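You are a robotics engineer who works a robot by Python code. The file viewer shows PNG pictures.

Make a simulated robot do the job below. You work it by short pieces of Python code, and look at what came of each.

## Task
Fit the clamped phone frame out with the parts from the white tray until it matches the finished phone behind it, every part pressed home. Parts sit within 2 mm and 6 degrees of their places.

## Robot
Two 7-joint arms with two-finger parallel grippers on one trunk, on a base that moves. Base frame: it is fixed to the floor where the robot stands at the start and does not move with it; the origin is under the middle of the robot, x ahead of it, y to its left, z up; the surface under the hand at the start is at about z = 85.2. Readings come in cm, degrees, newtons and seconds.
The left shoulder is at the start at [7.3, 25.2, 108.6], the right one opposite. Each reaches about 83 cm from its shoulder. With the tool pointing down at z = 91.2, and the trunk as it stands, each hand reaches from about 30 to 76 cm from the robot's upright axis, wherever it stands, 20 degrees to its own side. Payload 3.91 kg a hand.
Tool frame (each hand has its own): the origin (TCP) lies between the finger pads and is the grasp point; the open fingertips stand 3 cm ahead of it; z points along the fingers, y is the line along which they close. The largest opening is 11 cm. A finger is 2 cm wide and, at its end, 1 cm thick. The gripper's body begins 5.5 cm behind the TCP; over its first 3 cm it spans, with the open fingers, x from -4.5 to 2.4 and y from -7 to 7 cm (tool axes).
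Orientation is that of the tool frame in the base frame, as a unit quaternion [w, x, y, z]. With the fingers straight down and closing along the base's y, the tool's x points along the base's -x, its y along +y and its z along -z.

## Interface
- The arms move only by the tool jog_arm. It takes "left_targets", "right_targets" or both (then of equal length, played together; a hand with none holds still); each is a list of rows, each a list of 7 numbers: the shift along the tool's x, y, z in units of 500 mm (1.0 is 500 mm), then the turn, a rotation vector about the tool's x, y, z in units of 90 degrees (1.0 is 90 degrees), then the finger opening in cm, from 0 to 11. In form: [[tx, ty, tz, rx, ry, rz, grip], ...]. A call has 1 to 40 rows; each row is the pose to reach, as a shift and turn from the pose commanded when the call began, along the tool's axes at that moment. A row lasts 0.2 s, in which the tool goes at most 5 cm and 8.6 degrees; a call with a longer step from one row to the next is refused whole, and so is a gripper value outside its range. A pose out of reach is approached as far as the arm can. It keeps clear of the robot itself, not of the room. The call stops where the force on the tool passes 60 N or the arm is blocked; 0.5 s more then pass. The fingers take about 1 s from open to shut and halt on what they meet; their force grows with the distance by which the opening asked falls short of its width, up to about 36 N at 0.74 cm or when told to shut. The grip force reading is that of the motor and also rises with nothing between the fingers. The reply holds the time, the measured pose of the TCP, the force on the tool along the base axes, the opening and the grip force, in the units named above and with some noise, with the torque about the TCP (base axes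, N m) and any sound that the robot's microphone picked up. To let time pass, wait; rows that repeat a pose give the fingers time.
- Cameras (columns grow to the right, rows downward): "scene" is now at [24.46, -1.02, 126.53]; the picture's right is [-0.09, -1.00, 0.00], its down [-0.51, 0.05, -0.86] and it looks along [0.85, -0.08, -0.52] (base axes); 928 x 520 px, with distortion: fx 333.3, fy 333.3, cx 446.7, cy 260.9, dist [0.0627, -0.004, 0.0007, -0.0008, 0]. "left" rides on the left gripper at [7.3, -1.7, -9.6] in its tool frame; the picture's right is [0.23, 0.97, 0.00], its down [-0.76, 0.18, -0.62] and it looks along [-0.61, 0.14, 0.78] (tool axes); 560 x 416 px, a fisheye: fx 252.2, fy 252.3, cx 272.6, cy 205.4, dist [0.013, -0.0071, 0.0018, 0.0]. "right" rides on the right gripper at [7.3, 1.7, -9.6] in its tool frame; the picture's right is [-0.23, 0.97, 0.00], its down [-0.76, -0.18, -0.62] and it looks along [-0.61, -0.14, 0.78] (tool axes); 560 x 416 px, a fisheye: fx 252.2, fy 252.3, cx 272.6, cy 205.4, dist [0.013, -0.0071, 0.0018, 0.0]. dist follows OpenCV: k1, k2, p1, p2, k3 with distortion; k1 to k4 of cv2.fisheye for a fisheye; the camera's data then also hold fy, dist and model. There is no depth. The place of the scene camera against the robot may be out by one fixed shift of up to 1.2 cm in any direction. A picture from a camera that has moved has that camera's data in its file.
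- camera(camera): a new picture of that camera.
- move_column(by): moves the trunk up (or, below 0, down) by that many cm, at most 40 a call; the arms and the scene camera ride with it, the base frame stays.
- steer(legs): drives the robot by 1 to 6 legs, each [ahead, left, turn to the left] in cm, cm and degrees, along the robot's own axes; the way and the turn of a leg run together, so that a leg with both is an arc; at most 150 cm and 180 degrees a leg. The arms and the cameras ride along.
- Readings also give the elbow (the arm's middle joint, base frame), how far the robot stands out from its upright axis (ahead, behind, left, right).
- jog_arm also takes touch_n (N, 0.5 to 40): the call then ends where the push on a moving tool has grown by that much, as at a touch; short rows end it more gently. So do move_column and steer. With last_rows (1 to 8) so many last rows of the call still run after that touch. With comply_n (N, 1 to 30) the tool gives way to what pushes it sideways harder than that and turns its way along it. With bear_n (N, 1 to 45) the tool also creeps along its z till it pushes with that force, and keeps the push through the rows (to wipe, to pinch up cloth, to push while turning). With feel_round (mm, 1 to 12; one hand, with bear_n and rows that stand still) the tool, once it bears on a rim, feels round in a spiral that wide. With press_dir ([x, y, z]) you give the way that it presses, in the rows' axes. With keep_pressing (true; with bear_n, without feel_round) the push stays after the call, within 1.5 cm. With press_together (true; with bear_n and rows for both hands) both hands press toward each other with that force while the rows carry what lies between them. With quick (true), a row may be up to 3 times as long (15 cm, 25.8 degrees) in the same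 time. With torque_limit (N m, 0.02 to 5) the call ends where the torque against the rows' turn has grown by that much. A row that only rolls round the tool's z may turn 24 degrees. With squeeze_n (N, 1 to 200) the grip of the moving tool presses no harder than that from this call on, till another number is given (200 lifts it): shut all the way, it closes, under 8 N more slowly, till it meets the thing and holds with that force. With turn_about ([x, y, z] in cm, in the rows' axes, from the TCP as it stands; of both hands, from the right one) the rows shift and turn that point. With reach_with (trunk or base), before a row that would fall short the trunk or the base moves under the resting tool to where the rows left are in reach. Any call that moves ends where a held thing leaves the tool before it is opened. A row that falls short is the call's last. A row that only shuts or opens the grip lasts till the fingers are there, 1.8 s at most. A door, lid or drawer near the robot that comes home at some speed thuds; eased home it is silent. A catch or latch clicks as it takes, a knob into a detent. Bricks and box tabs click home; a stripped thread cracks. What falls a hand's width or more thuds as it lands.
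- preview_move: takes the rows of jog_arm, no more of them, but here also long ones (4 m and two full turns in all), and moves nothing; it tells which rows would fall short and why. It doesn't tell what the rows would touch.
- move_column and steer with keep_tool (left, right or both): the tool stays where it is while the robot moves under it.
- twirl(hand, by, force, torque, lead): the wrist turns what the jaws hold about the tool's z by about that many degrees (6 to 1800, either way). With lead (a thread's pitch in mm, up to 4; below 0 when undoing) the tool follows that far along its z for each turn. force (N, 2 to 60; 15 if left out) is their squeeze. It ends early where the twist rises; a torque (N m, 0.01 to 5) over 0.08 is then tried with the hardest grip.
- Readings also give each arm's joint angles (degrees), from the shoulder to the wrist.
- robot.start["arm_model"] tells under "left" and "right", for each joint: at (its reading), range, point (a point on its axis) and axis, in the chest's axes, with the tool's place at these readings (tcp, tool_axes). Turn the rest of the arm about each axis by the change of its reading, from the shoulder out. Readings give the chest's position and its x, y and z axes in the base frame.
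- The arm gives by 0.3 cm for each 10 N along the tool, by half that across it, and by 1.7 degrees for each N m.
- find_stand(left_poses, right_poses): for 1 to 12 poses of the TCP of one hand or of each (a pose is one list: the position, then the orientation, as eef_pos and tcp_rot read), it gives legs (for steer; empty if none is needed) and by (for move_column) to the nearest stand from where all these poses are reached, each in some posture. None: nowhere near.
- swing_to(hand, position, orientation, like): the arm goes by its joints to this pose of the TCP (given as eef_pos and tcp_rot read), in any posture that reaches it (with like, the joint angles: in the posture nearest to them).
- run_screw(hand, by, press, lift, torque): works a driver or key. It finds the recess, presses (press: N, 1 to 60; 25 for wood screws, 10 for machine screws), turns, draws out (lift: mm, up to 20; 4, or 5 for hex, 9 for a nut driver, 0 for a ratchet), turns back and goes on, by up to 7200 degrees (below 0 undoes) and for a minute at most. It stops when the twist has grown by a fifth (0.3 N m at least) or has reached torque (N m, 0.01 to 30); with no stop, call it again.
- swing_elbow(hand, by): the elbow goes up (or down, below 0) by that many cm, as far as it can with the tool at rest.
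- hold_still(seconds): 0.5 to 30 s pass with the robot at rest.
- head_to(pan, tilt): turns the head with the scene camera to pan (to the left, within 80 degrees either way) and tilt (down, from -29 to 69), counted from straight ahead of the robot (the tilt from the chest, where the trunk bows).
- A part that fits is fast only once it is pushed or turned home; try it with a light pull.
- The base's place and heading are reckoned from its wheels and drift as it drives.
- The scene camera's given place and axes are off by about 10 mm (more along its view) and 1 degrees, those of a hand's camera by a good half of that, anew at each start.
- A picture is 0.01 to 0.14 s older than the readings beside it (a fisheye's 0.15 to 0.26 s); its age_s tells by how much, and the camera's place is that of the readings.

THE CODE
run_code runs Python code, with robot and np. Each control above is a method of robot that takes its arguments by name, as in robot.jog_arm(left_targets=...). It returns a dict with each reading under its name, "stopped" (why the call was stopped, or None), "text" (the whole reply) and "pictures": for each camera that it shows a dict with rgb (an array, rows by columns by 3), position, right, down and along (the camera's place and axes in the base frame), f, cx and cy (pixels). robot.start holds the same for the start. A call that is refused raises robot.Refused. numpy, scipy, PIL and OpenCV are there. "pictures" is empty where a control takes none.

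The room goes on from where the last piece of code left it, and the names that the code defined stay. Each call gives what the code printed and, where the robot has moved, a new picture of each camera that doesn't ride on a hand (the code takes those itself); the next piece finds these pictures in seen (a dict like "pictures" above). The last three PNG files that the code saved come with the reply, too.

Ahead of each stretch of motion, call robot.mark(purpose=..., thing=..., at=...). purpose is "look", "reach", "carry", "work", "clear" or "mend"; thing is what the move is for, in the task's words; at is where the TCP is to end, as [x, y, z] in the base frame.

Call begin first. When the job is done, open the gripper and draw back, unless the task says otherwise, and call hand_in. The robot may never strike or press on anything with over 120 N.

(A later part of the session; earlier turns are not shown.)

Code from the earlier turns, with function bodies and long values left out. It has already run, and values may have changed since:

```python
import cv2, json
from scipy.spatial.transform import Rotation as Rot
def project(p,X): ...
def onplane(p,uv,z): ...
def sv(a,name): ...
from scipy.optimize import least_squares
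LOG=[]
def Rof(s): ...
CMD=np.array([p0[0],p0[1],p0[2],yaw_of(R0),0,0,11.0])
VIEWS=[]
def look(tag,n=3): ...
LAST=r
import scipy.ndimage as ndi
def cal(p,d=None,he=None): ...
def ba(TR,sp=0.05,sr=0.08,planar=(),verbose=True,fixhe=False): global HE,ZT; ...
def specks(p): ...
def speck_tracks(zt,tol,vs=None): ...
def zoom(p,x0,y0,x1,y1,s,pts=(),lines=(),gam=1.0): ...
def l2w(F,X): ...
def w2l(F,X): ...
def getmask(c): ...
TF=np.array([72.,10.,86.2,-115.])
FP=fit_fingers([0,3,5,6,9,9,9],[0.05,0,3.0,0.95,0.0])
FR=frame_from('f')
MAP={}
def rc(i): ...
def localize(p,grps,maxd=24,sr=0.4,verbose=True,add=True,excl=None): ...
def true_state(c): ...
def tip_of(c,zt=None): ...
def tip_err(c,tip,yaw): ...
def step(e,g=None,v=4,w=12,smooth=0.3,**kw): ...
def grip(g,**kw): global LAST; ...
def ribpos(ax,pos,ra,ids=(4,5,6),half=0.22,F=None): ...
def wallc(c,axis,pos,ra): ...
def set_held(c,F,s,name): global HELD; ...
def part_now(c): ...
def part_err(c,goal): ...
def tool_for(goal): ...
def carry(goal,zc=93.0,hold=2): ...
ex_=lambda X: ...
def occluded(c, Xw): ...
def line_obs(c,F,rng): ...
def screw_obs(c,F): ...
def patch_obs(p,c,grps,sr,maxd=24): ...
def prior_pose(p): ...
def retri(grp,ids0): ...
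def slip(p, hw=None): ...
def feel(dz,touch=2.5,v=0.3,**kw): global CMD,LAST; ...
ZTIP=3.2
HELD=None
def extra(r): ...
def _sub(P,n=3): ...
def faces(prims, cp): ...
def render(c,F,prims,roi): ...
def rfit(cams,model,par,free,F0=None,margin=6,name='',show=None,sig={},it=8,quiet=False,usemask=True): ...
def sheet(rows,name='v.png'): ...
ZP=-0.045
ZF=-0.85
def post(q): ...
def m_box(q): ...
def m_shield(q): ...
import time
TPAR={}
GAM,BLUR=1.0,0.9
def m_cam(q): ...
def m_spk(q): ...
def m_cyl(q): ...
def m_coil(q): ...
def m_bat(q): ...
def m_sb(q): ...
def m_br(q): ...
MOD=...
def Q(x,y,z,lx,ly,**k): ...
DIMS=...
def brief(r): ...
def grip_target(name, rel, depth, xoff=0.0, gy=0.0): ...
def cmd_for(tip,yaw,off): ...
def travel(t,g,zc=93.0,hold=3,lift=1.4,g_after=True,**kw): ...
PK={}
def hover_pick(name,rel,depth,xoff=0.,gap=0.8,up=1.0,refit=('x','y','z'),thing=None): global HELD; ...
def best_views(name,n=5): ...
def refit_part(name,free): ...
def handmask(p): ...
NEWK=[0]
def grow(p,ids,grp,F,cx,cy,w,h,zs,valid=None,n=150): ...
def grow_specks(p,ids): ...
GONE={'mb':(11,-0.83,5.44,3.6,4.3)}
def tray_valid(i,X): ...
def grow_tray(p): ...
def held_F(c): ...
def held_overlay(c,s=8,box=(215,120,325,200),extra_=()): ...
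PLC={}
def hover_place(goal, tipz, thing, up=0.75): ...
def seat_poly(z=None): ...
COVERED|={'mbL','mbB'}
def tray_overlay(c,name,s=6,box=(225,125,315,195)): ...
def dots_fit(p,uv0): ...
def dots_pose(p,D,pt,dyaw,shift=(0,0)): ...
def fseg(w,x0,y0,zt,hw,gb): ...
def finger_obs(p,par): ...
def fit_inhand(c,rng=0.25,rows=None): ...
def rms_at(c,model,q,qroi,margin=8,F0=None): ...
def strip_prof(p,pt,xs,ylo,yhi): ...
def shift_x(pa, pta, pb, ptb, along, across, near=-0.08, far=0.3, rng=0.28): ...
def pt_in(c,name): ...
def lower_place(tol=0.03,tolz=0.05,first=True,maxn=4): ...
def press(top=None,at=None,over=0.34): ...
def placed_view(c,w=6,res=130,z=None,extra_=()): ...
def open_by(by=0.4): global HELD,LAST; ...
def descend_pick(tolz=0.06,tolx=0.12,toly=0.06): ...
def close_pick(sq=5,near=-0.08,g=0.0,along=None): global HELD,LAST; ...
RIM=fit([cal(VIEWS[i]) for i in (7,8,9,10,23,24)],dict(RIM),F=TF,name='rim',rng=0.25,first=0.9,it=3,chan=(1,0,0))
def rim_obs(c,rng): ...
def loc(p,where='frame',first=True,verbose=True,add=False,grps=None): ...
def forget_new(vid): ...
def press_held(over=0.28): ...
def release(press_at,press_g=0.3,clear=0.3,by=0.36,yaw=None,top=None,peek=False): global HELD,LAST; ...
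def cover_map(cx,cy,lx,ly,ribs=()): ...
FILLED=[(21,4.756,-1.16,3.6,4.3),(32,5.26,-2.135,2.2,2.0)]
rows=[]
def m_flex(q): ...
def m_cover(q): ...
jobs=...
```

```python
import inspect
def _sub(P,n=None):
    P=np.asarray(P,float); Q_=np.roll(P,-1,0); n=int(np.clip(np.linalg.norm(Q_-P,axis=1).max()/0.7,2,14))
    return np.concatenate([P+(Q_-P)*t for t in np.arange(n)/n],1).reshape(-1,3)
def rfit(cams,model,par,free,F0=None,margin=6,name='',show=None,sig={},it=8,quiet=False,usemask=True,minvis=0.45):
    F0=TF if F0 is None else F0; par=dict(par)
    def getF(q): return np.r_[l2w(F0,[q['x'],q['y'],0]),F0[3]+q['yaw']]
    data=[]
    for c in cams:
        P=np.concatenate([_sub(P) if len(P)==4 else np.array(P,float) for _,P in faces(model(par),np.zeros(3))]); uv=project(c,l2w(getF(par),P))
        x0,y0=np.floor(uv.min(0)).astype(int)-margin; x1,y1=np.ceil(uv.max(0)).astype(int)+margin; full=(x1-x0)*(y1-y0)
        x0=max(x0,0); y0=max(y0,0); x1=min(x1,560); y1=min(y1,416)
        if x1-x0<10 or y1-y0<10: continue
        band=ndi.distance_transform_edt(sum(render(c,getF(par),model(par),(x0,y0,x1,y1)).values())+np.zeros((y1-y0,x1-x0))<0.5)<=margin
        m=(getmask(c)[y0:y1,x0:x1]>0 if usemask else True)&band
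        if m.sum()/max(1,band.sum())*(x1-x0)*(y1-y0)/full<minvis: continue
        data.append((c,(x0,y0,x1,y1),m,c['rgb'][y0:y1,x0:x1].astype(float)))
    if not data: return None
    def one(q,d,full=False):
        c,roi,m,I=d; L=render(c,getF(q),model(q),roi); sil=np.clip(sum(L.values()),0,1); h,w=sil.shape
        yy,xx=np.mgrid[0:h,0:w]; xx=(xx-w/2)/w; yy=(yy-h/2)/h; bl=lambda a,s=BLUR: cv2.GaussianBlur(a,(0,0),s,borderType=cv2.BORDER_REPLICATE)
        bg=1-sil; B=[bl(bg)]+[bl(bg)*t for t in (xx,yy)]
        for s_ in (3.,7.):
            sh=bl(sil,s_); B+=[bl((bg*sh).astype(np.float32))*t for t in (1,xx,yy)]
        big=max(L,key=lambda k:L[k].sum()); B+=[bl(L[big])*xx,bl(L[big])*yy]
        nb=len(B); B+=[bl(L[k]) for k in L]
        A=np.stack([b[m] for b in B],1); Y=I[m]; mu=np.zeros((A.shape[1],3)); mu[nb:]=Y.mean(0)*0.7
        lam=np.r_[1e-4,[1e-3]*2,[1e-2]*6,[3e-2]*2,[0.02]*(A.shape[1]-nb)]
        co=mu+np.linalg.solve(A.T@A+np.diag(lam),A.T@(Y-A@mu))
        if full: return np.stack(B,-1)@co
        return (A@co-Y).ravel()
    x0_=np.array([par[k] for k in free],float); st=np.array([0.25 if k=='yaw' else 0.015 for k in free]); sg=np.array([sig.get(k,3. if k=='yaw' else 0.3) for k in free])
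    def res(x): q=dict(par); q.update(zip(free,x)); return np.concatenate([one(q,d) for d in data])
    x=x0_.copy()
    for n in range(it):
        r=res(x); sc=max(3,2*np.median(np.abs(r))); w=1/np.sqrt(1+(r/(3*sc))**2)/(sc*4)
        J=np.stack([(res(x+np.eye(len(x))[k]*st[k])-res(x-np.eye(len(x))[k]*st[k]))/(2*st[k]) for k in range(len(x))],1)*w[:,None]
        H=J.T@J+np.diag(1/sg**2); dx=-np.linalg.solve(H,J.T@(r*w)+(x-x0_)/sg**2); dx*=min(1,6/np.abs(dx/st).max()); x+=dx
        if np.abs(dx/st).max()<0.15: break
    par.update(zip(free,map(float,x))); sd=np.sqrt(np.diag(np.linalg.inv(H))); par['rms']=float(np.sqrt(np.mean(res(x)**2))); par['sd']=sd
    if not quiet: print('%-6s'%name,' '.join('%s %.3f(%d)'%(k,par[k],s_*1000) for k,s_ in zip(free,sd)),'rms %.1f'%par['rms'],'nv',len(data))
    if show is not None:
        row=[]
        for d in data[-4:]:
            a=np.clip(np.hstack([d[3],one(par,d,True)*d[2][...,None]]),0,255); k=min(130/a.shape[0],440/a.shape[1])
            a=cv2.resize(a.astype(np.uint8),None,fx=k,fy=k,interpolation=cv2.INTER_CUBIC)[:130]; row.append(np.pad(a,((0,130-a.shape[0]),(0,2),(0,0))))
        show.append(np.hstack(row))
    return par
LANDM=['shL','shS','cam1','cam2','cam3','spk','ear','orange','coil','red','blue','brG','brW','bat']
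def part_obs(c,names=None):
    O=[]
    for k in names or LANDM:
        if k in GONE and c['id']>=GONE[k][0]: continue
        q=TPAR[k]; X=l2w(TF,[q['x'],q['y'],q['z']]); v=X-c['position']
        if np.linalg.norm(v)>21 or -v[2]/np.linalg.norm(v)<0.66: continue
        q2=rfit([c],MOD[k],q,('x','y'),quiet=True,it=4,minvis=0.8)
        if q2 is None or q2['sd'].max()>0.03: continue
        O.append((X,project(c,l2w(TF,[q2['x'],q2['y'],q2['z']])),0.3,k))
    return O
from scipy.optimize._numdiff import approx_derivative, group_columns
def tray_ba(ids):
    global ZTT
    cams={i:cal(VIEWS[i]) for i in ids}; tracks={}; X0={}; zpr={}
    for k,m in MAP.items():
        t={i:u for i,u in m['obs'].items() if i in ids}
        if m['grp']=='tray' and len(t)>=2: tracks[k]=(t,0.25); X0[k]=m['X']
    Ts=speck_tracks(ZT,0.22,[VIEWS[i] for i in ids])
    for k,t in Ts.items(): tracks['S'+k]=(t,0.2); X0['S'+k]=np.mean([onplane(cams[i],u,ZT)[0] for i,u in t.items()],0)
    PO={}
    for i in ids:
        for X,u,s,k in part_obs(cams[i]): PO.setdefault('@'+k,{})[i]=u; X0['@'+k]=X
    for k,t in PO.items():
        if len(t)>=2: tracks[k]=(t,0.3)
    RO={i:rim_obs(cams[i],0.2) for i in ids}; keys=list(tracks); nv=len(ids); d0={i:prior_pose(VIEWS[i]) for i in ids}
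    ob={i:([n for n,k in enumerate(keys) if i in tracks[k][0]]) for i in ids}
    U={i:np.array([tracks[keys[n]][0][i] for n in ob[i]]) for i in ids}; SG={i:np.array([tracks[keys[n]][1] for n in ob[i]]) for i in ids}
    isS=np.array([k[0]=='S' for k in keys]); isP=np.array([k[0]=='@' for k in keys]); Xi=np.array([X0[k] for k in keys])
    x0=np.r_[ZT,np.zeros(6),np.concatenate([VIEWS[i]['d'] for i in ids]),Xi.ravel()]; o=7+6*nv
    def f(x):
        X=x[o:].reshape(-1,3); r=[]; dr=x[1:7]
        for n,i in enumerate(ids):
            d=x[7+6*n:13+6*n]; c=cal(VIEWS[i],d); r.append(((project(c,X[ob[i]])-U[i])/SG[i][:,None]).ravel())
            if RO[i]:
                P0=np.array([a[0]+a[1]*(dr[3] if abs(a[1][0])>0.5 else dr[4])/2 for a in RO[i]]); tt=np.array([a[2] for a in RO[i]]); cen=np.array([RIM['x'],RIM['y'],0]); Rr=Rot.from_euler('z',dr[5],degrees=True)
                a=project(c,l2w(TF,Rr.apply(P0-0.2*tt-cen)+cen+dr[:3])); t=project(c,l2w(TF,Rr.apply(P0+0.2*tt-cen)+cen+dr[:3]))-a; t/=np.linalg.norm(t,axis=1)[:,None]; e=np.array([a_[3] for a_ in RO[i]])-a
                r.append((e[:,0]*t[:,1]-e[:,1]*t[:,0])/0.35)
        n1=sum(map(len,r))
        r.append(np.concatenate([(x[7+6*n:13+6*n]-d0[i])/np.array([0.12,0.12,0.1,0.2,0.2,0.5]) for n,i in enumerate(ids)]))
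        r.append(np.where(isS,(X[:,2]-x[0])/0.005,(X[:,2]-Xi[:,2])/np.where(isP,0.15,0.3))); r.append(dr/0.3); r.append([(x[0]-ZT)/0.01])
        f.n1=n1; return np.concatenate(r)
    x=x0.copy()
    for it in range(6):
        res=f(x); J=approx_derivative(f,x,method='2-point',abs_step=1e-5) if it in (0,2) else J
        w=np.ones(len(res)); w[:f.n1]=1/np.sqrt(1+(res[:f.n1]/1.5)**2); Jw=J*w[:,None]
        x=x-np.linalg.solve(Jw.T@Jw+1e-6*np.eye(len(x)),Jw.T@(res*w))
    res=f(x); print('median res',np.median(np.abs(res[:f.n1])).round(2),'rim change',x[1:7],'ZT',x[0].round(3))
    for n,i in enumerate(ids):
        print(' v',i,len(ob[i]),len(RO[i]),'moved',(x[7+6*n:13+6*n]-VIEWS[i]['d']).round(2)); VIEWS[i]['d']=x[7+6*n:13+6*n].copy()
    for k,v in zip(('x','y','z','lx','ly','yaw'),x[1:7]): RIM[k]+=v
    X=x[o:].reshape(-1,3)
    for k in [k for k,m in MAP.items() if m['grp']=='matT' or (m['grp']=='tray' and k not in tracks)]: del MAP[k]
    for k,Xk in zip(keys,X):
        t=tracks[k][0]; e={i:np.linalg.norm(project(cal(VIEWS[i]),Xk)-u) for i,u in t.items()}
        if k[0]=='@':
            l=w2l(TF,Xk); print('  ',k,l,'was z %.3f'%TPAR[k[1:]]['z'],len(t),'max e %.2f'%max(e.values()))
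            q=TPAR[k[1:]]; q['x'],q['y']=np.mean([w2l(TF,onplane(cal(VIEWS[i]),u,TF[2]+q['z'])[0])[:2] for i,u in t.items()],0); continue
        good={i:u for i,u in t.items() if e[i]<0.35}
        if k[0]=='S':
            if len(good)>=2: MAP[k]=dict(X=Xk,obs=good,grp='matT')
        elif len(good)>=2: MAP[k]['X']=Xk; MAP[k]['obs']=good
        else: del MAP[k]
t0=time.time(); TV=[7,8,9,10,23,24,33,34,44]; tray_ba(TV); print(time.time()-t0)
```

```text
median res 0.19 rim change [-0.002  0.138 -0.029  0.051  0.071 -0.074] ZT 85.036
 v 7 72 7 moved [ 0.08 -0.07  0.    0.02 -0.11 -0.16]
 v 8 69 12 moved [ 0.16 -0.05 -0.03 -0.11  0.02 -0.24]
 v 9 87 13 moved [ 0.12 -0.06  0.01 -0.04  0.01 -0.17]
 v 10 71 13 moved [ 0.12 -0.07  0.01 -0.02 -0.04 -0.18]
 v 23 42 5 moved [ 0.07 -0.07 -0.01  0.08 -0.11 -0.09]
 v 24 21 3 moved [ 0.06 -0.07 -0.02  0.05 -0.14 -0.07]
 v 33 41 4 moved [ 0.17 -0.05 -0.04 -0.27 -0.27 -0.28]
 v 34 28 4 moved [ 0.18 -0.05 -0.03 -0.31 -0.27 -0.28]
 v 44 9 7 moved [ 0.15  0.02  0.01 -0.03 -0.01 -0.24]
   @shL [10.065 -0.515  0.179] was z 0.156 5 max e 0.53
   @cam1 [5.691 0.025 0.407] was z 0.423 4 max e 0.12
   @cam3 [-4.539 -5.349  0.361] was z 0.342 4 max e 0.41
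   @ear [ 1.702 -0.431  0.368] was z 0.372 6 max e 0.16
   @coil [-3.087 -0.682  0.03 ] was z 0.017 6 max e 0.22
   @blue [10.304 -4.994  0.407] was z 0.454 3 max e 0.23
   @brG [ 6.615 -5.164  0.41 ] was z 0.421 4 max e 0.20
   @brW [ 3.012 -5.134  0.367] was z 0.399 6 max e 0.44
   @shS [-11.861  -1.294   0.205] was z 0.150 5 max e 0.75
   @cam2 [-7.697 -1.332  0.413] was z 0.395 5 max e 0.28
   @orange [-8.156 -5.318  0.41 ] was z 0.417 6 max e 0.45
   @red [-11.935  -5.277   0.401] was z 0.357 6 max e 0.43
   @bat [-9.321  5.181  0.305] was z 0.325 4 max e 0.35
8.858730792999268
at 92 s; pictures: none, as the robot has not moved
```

```python
for k in ('spk','sb','vib','teal','orflex'): TPAR[k]['y']+=0.135
for q in TPAR.values(): q['yaw']=RIM['yaw']
print(RIM['yaw']); TPAR['orange']['z']=0.39
OFF_T=np.array([-0.1,0.08,0.05])
_patch_obs=patch_obs
def speck_obs(p,c,tol):
    if 'sp' not in p: p['sp']=specks(p)
    ks=[k for k,m in MAP.items() if m['grp']=='matT']; O=[]
    if not len(p['sp']): return O
    XM=np.array([MAP[k]['X'] for k in ks]); X=onplane(c,p['sp'][:,:2],ZT)
    for s,x in zip(p['sp'],X):
        d=np.linalg.norm(XM[:,:2]-x[:2],axis=1); j=d.argmin()
        if d[j]<tol and np.linalg.norm(x-c['position'])<30: O.append((XM[j],s[:2],0.25,ks[j]))
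    return O
def loc(p,where='frame',first=True,verbose=True,add=False,grps=None):
    d0=prior_pose(p); F=FR if where=='frame' else TF
    if first: p['d']=d0.copy()
    grps=grps or (('frame','mat') if where=='frame' else ('tray','matT'))
    for it in range(0 if first else 1,3):
        c=cal(p)
        if it<2:
            PO=patch_obs(p,c,grps if where=='frame' else ('tray',),0.6 if it==0 else 0.17)
            if where=='tray': PO+=speck_obs(p,c,0.45 if it==0 else 0.2)
        LO=[] if it==0 and where=='frame' else (line_obs(c,FR,0.2 if it==1 else 0.12) if where=='frame' else rim_obs(c,(0.35,0.2,0.12)[it]))
        if where=='frame': SO=screw_obs(c,FR) if it>0 else []
        elif it<2: SO=[o[:3] for o in part_obs(c,[k for k in LANDM if k!=PK.get('skip')])]
        pts=[o[:3] for o in PO]+SO
        if len(pts)+len(LO)<4: print('loc: too few matches',len(pts)); return None
        Xs=np.array([o[0] for o in pts]).reshape(-1,3); U=np.array([o[1] for o in pts]).reshape(-1,2); sg=np.array([o[2] for o in pts])
        if LO:
            LA=l2w(F,np.array([o[0]-0.2*o[2] for o in LO])); LB=l2w(F,np.array([o[0]+0.2*o[2] for o in LO])); LU=np.array([o[3] for o in LO]); Ls=np.array([o[4] for o in LO])
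        def f(d):
            cc=cal(p,d); r=[((project(cc,Xs)-U)/sg[:,None]).ravel()] if len(pts) else []
            if LO:
                a=project(cc,LA); t=project(cc,LB)-a; t/=np.linalg.norm(t,axis=1)[:,None]; r.append(((LU-a)[:,0]*t[:,1]-(LU-a)[:,1]*t[:,0])/Ls)
            return np.concatenate(r+[(d-d0)/np.array([0.3,0.3,0.3,0.25,0.25,0.8])])
        sol=least_squares(f,p['d'],loss='soft_l1',f_scale=1.0); sol=least_squares(f,sol.x,loss='cauchy',f_scale=1.5); p['d']=sol.x
    c=cal(p); e=np.linalg.norm(project(c,Xs)-U,axis=1); cov=np.linalg.inv(sol.jac.T@sol.jac)
    p['PO']=[(o[3],o[1],e_) for o,e_ in zip(PO,e)]
    if add:
        for k,u,e_ in p['PO']:
            if e_<0.3: MAP[k]['obs'][p['id']]=u
    sd=np.sqrt(np.diag(cov))[[0,1,2,5]]
    if verbose or sd[:3].max()>0.025 or np.median(e)>0.35:
        gs=' '.join('%s %d/%d'%(g,sum(1 for k,u,e_ in p['PO'] if MAP[k]['grp']==g and e_<0.45),sum(1 for k,u,e_ in p['PO'] if MAP[k]['grp']==g)) for g in grps)
        le=np.abs(sol.fun[2*len(pts):-6]*Ls) if LO else np.zeros(1)
        print('loc v%d'%p['id'],gs,'marks',e[len(PO):].round(1),'lines %d (%.2f)'%(len(LO),np.median(le)),'pts %.2f'%np.median(e),'sd %.3f'%sd[:3].max(),'true-cmd',(c['tp']-p['cmd'][:3]).round(2),(c['Rt']*Rof(p['cmd']).inv()).as_rotvec(degrees=True).round(2))
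    return c
def grow_specks(p,ids):
    c=cal(p); n=0; XM=np.array([m['X'] for m in MAP.values() if m['grp']=='matT'])
    for s in specks(p):
        X=onplane(c,s[:2],ZT)[0]
        if s[2]>3.5 and np.linalg.norm(X-c['position'])<24 and np.linalg.norm(XM-X,axis=1).min()>0.6:
            NEWK[0]+=1; MAP['N%d'%NEWK[0]]=dict(X=X,obs={p['id']:s[:2]},grp='matT'); n+=1
    return n
c=loc(VIEWS[44],'tray',first=False,add=True); grow_tray(VIEWS[44]); refit_part('orange',('x','y'))
PK['depth']=0.19
c=descend_pick()
PK['skip']='orange'; c=close_pick(near=-0.1)
```

```text
-0.6396554915928602
loc v44 tray 0/3 matT 5/5 marks [0.1 0.3 0.2] lines 7 (0.09) pts 0.20 sd 0.017 true-cmd [-0.2   0.11 -0.03] [-0.03  0.05  0.23]
grew 4 9
orange[8, 10, 34, 44] x -8.154(4) y -5.313(5) rms 9.9 nv 4
t 93.3 F [-0.02, -0.14, 0.03] w 1.48 gf 0.1 elb 109 
grip err (tool x,y) 0.072 0.007 dz -0.076 yaw 0.17
t 94.4 F [0.63, 0.26, 0.27] w 1.48 gf 0.1 elb 109 
grip err (tool x,y) -0.060 -0.052 dz 0.022 yaw 0.16
t 95.6 F [-0.38, 0.16, 0.03] w 0.68 gf 4.1 elb 109 
pre [-0.501 -0.033  2.989] closed [-0.496 -0.026  2.99 ]
shift -0.04 ncc 0.96
held [-0.536  0.018  2.989] depth 0.211
at 96 s; pictures: scene, v.png
```

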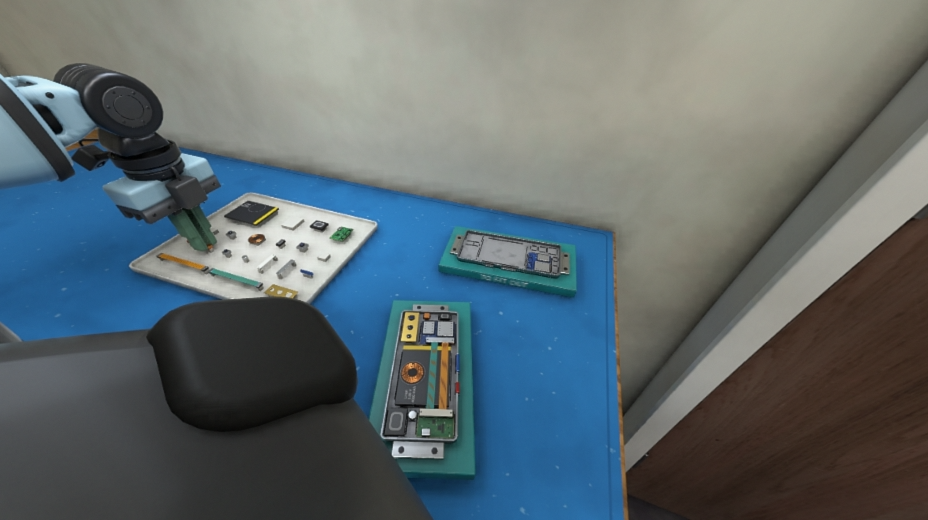

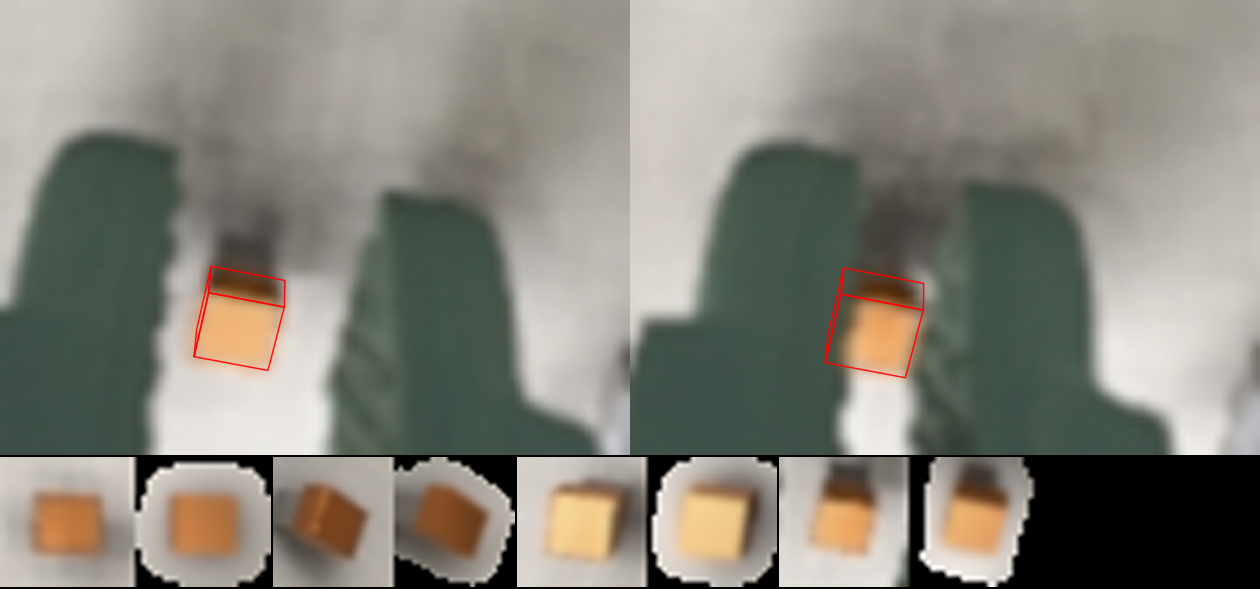

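```python
def half_rise(dx):
    # the picture's shift at closing may be a slide or a rise: split it
    HELD['pt'][0]-=dx/2; HELD['pt'][2]+=dx/2*12.7/(7.4-HELD['pt'][0]); print('held',HELD['pt'])
half_rise(-0.04); PK['skip']=None
c=hover_place([7.21,0.398,0.25,0],0.21,"orange cube")
print(shift_x(VIEWS[HELD['view']],HELD['pt'],VIEWS[-1],HELD['pt'],0.7,0.7,near=0.15,far=0.0))
a=held_overlay(c,8,extra_=[seat_poly(-0.1)])
c=lower_place()
sv(np.hstack([a,held_overlay(c,8,extra_=[seat_poly(-0.1)])]),'v.png')
```

```text
held [-0.516  0.018  2.957]
t 100.3 F [-0.16, -0.15, 0.27] w 0.68 gf 4.2 elb 107 
release top z 0.45, drop 0.20
loc v48 frame 8/8 mat 12/12 marks [] lines 31 (0.09) pts 0.15 sd 0.011 true-cmd [-0.2   0.12 -0.09] [-0.14 -0.25 -0.09]
part at [ 7.287  0.226  1.16  -0.089] err [-0.077  0.172 -0.707  0.089] tip z 0.917 tilt [-0.283 -0.04 ]
(np.float64(0.050000000000000266), np.float32(0.77253497))
t 101.8 F [-0.07, -0.23, -0.11] w 0.68 gf 3.7 elb 107 
   off [-0.015  0.025  0.125 -0.086] tip z 0.335
t 102.9 F [0.39, -0.28, -0.03] w 0.68 gf 3.9 elb 107 
   off [ 0.001  0.026 -0.024  0.395] tip z 0.186
at 103 s; pictures: scene, v.png
```

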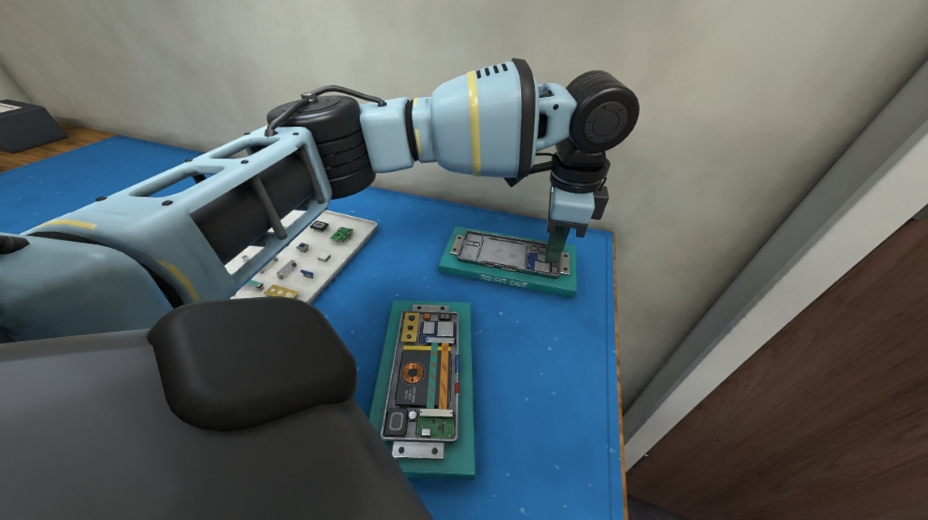

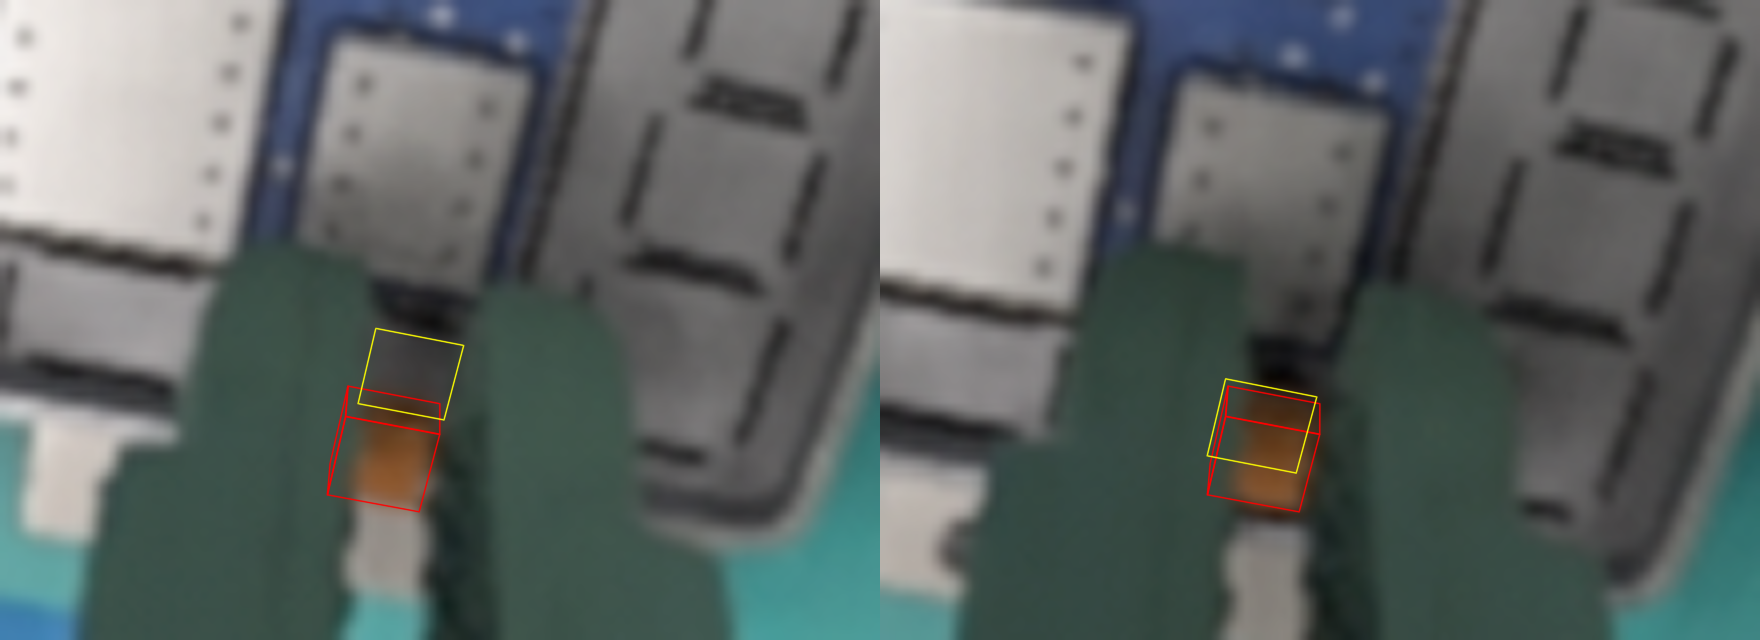

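```python
def seat_overlay(c,s=8,box=(225,130,320,200),dz=0):
    g=PLC['goal']; q=PLC['s']; F=np.r_[l2w(FR,[g[0],g[1],g[2]+dz-q['z']]),FR[3]+g[3]]; Ls=[]
    for nm,P in faces(MOD[PLC['name']](q),w2l(F,c['position'])):
        if nm.startswith('post'): continue
        P=np.array(P,float); uv=project(c,l2w(F,_sub(P) if len(P)==4 else P))
        if len(P)>30: uv=cv2.convexHull(uv.astype(np.float32))[:,0]
        Ls.append((np.vstack([uv,uv[:1]]),(255,255,0)))
    return np.hstack([zoom(c,*box,s,gam=0.7),zoom(c,*box,s,lines=Ls,gam=0.7)])
c=release([6.7,0.4],press_g=0.15,peek=True,by=0.45)
sv(seat_overlay(cal(VIEWS[PLC['peek']])),'v.png')
```

```text
t 103.9 F [-0.23, -0.02, 0.06] w 1.15 gf 0.0 elb 107 
after opening: picture shift 0.08 (= drop 0.14) ncc 0.87 tip moved [-0.002  0.     0.001]
t 105.8 F [0.06, -0.05, 0.15] w 0.0 gf 28.6 elb 107 
tip [6.773 0.387 0.909]
at 106 s; pictures: scene, v.png
```

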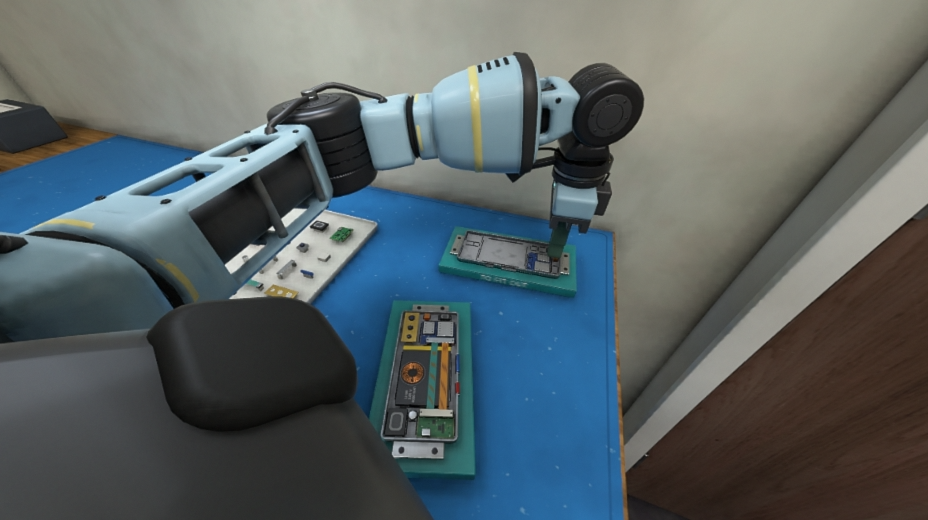

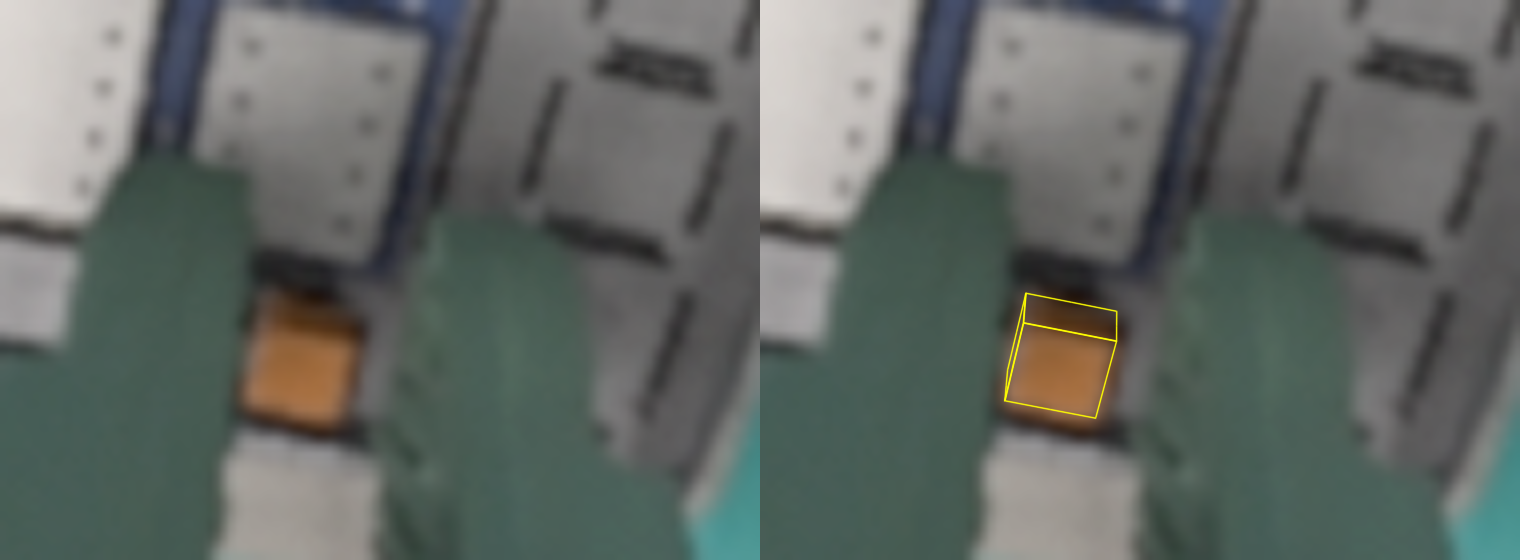

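```python
r=press(top=0.26,at=[6.68,0.4])
```

```text
t 107.5 F [0.11, -1.08, 5.58] w 0.0 gf 27.6 elb 106 ['heard: snap']
pressed: tip [6.643 0.443 0.255] M [-0.05, 0.0, 0.01] HEARD snap
at 108 s; pictures: scene
```

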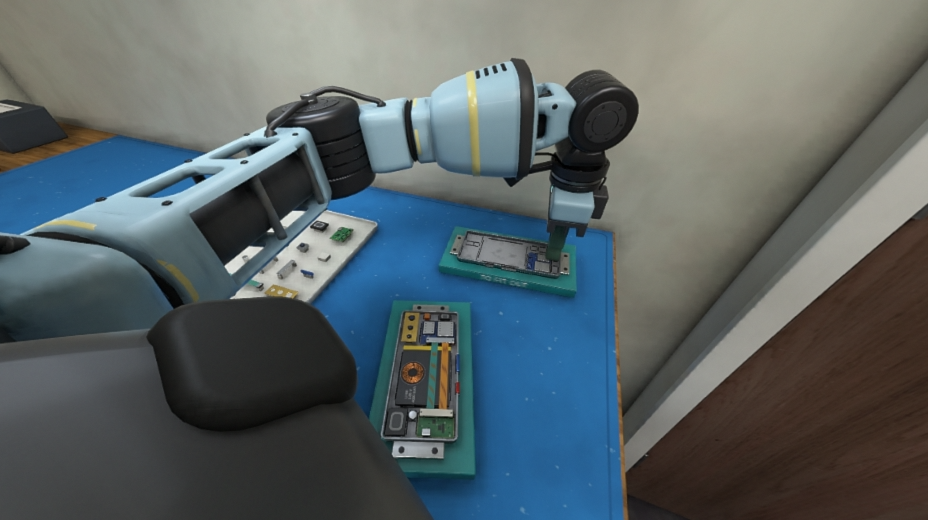

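```python
cover_map(7.21,0.4,0.7,0.7,('oL','oR'))
def pick(name,rel,depth,thing,xoff=0.,refit=('x','y','z'),gap=0.8,near=-0.08,sq=5,**kw):
    PK['skip']=None
    c=hover_pick(name,rel,depth,xoff=xoff,thing=thing,refit=refit,gap=gap); grow_tray(VIEWS[-1])
    c=descend_pick(**kw); PK['skip']=name; c=close_pick(near=near,sq=sq); PK['skip']=None; return c
def close_pick(sq=5,near=-0.08,g=0.0,along=None):
    global HELD,LAST
    name=PK['name']; pa=VIEWS[-1]; pta=pt_in(cal(pa),name)
    r=robot.jog_arm(left_targets=[[0,0,0,0,0,0,float(g)]]*3,squeeze_n=sq); LAST=r; LOG.append(r); CMD[6]=g; brief(r)
    q=TPAR[name]; lx,ly=DIMS[name]
    for k,m in MAP.items():
        d=np.abs(w2l(TF,m['X'])[:2]-[q['x'],q['y']])
        if m['grp']=='tray' and d[0]<lx/2+0.55 and d[1]<ly/2+0.55: m['dead']=True
    p=look('tr'); c=loc(p,'tray',verbose=False); GONE[name]=(p['id'],q['x'],q['y'],lx,ly)
    ptb=pt_in(c,name); print('pre',pta,'closed',ptb); ptb[2]=min(ptb[2],(ptb[2]+pta[2])/2); ptb[1]=FP[1]
    al,ac=(ly,lx) if abs(PK['rel'])==90 else (lx,ly)
    dx,sc=shift_x(pa,pta,p,ptb,along or al,ac,near=near); print('shift %.2f ncc %.2f'%(dx,sc))
    HELD=dict(name=name,pt=ptb,dyaw=-float(PK['rel']),s=dict(q,lx=lx,ly=ly),view=p['id'],w=r['left_width'],al=al,ac=ac,pre=pa['id'])
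    if sc>0.8:
        ptb[0]+=dx
        if dx<0: half_rise(dx)
    print('depth %.3f'%(ZTIP-ptb[2])); big=max(al,ac)>2.7; box=(200,105,350,220) if big else (228,130,318,195); s=5 if big else 7
    sheet([np.hstack([tray_overlay(cal(pa),name,s,box),held_overlay(c,s,box)])]+PK['rows']); return c
c=pick('ear',0,0.16,"earpiece speaker")
```

```text
t 111.6 F [-0.37, -0.15, -0.22] w 2.28 gf 0.0 elb 110 
loc v54 tray 4/10 matT 1/2 marks [0.2 0.3 0.3 0.4] lines 14 (0.05) pts 0.41 sd 0.011 true-cmd [-0.1   0.02 -0.09] [-0.   -0.03  0.01]
ear[8, 7, 24, 10, 54] x 1.701(1) y -0.428(2) z 0.346(5) rms 8.2 nv 5
grew 6 6
t 113.1 F [-0.2, -0.19, 0.03] w 2.28 gf 0.0 elb 110 
grip err (tool x,y) 0.044 0.084 dz -0.072 yaw 0.00
t 114.2 F [-0.08, 0.11, -0.07] w 2.28 gf 0.0 elb 110 
grip err (tool x,y) -0.058 0.027 dz -0.074 yaw -0.02
t 115.3 F [0.0, 0.11, 0.16] w 2.28 gf 0.1 elb 110 
grip err (tool x,y) -0.026 0.048 dz 0.025 yaw -0.00
t 116.9 F [-0.23, 0.2, -0.12] w 1.45 gf 4.5 elb 110 
pre [0.034 0.066 3.015] closed [0.033 0.064 3.017]
shift 0.01 ncc 0.99
depth 0.184
at 117 s; pictures: scene, v.png
```

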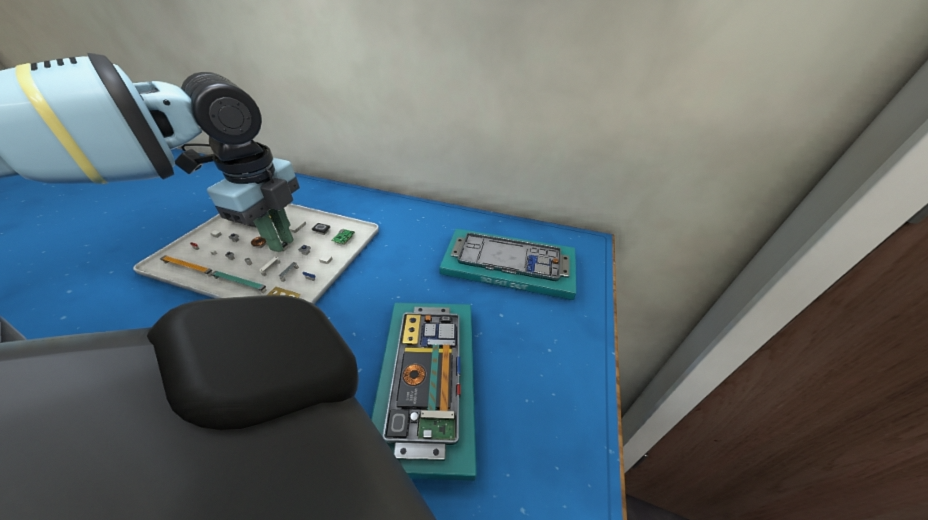

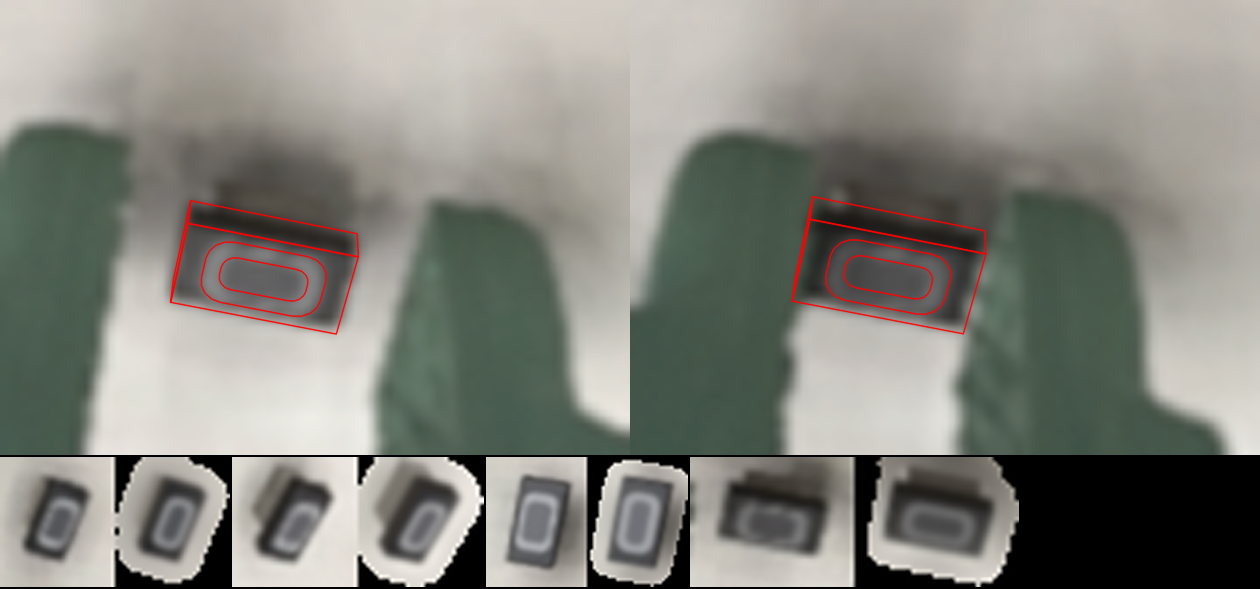

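```python
def descend_pick(zlo=-0.045,zhi=0.08,tolx=0.15,toly=0.1):
    c=cal(VIEWS[-1]); tip,yaw=grip_target(PK['name'],PK['rel'],PK['depth'],PK['xoff'])
    e=tip_err(c,tip,yaw); e[2]-=0.01; step(e,v=3,hold=3)
    for n in range(3):
        p=look('tr'); c=loc(p,'tray',verbose=False); e=tip_err(c,tip,yaw); et=c['Rt'].inv().apply(e[:3]); print('grip err (tool x,y) %.3f %.3f dz %.3f yaw %.2f'%(et[0],et[1],e[2],e[3]))
        if zlo<e[2]<zhi and abs(et[0])<tolx and abs(et[1])<toly and abs(e[3])<0.9 or n==2: break
        step(e*[1,1,1,0.6],v=1.5,hold=3)
    return c
def check_held(p,near=0.1,far=0.0):
    dx,sc=shift_x(VIEWS[HELD['view']],HELD['pt'],p,HELD['pt'],HELD['al'],HELD['ac'],near=near,far=far); print('in-hand check: shift %.2f ncc %.2f'%(dx,sc),'w',LAST['left_width']); return dx,sc
OFF_F=np.array([-0.1,0.13,-0.06])
c=hover_place([7.21,-2.007,0.235,0],0.345,"earpiece speaker"); dx,sc=check_held(VIEWS[-1],-0.08,-0.08)
a=held_overlay(c,8,(225,130,320,200),extra_=[seat_poly(-0.1)])
if abs(dx)<0.04 and sc>0.8:
    c=lower_place(); a=np.hstack([a,held_overlay(c,8,(225,130,320,200),extra_=[seat_poly(-0.1)])])
    if np.abs(part_now(c)-PLC['rel'])[:2].max()<0.035:
        c=release([6.68,-2.0],press_g=0.3,peek=True,by=0.45,clear=0.2); a=np.vstack([a,seat_overlay(cal(VIEWS[PLC['peek']]))])
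sv(a,'v.png')
```

```text
t 121.0 F [-0.3, -0.33, 0.0] w 1.46 gf 4.9 elb 107 
release top z 0.53, drop 0.29
loc v59 frame 11/11 mat 14/15 marks [] lines 30 (0.13) pts 0.12 sd 0.009 true-cmd [-0.24  0.04 -0.07] [ 0.04  0.11 -0.14]
part at [ 7.344 -2.108  1.269 -0.144] err [-0.134  0.101 -0.74   0.144] tip z 1.085 tilt [0.12  0.002]
in-hand check: shift -0.01 ncc 0.99 w 1.46
t 122.5 F [-0.28, 0.04, -0.18] w 1.46 gf 4.1 elb 107 
   off [-0.018  0.09   0.134  0.346] tip z 0.479
t 123.6 F [-0.07, 0.28, -0.06] w 1.46 gf 4.8 elb 107 
   off [-0.092 -0.031 -0.013 -0.127] tip z 0.332
t 124.7 F [-0.09, -0.29, -0.09] w 1.46 gf 5.0 elb 107 
   off [ 0.012 -0.006 -0.011 -0.157] tip z 0.334
t 125.9 F [-0.09, 0.02, -0.02] w 1.86 gf 0.1 elb 107 
after opening: picture shift 0.21 (= drop 0.36) ncc 0.81 tip moved [-0.003 -0.     0.002]
t 127.6 F [0.13, -0.15, -0.01] w 0.3 gf 0.1 elb 107 
tip [ 6.67  -1.879  0.902]
at 128 s; pictures: scene, v.png
```

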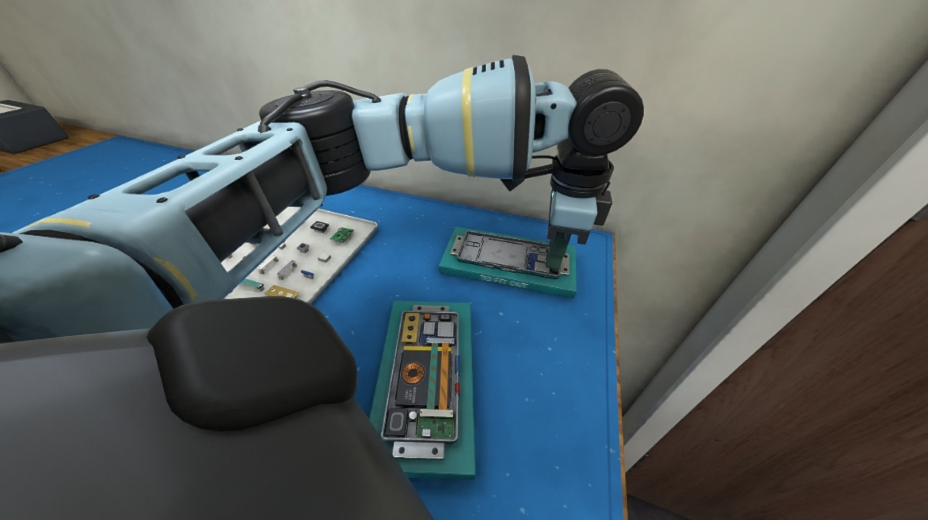

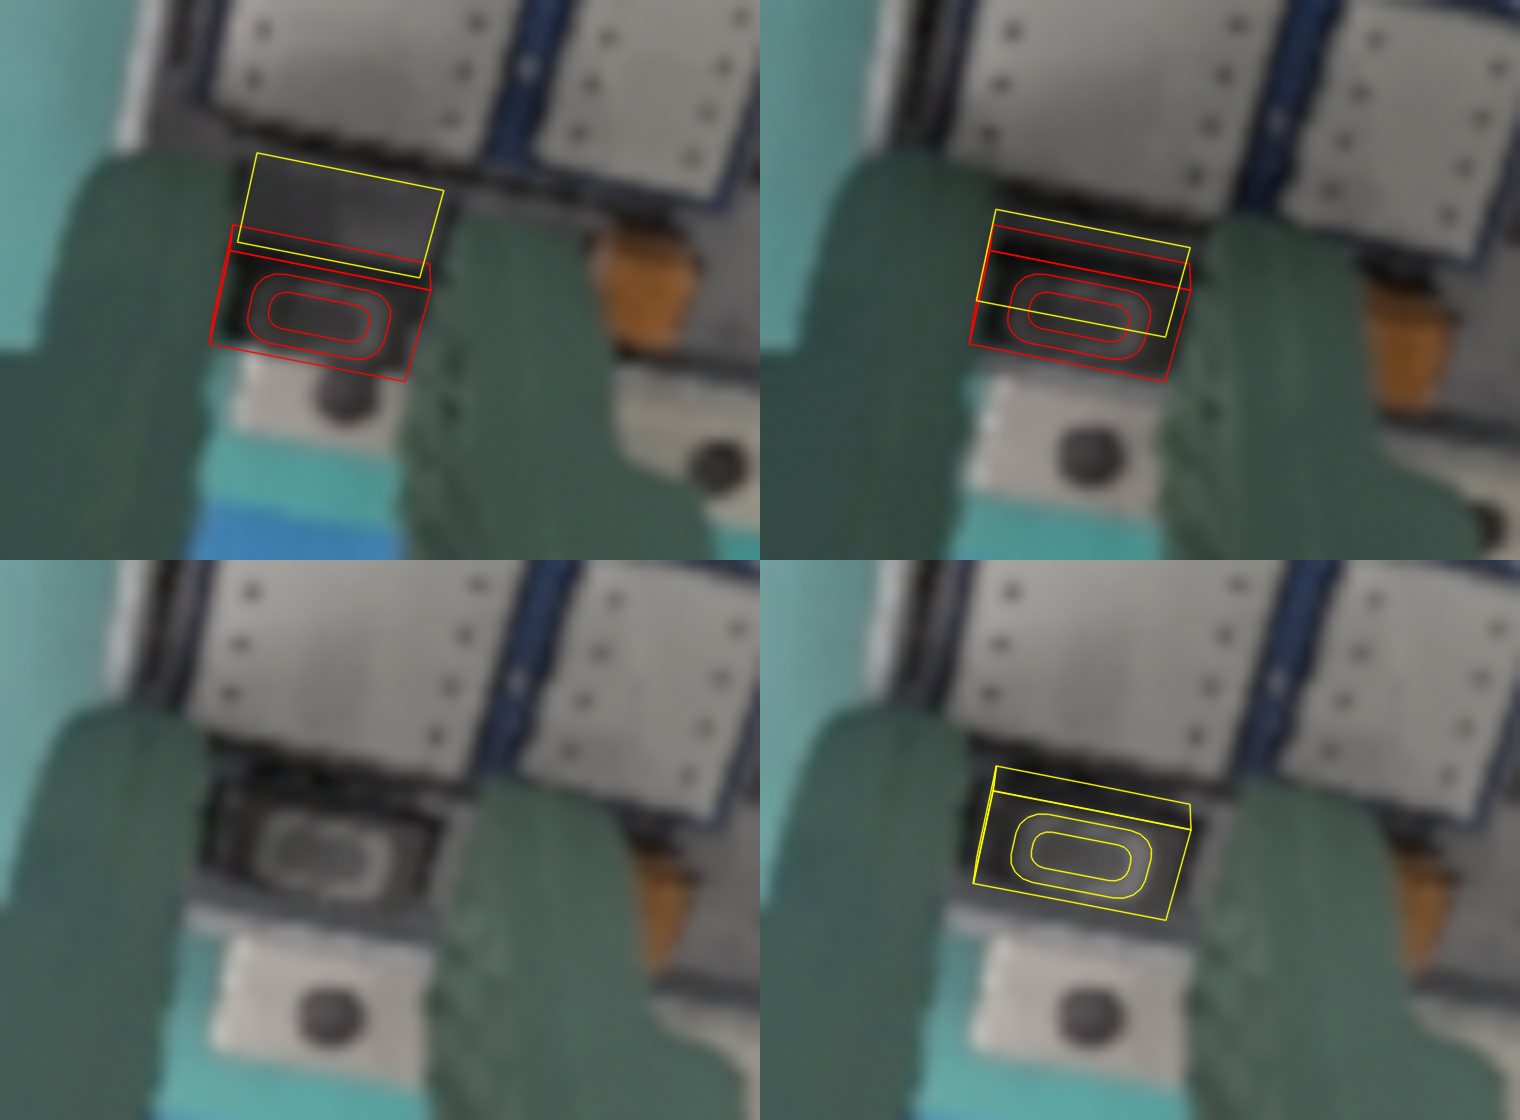

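```python
r=press(at=[6.66,-2.0])
if r.get('heard'):
    cover_map(7.21,-2.0,0.8,1.5,('eL','eR'))
    c=pick('cam1',0,0.17,"large camera module",refit=('x','y','z','zl'))
```

```text
t 129.3 F [-0.02, 0.42, 6.07] w 0.3 gf 0.0 elb 107 ['heard: snap']
pressed: tip [ 6.646 -2.07   0.19 ] M [-0.01, -0.01, -0.02] HEARD snap
t 133.2 F [0.14, -0.12, -0.17] w 2.15 gf 0.0 elb 109 
loc v66 tray 5/10 matT 6/7 marks [0.2 0.2 0.5 0.5] lines 17 (0.09) pts 0.22 sd 0.009 true-cmd [-0.12  0.02 -0.08] [-0.01  0.02 -0.  ]
cam1[8, 54, 7, 9, 66] x 5.699(3) y 0.025(2) z 0.375(8) zl 0.604(10) rms 9.1 nv 5
grew 5 2
t 134.7 F [0.09, 0.12, 0.15] w 2.15 gf 0.0 elb 110 
grip err (tool x,y) -0.011 0.083 dz -0.042 yaw 0.02
t 136.3 F [-0.1, 0.09, -0.01] w 1.35 gf 3.8 elb 110 
pre [0.049 0.101 3.072] closed [0.048 0.099 3.084]
shift 0.02 ncc 0.96
depth 0.122
at 136 s; pictures: scene, v.png
```

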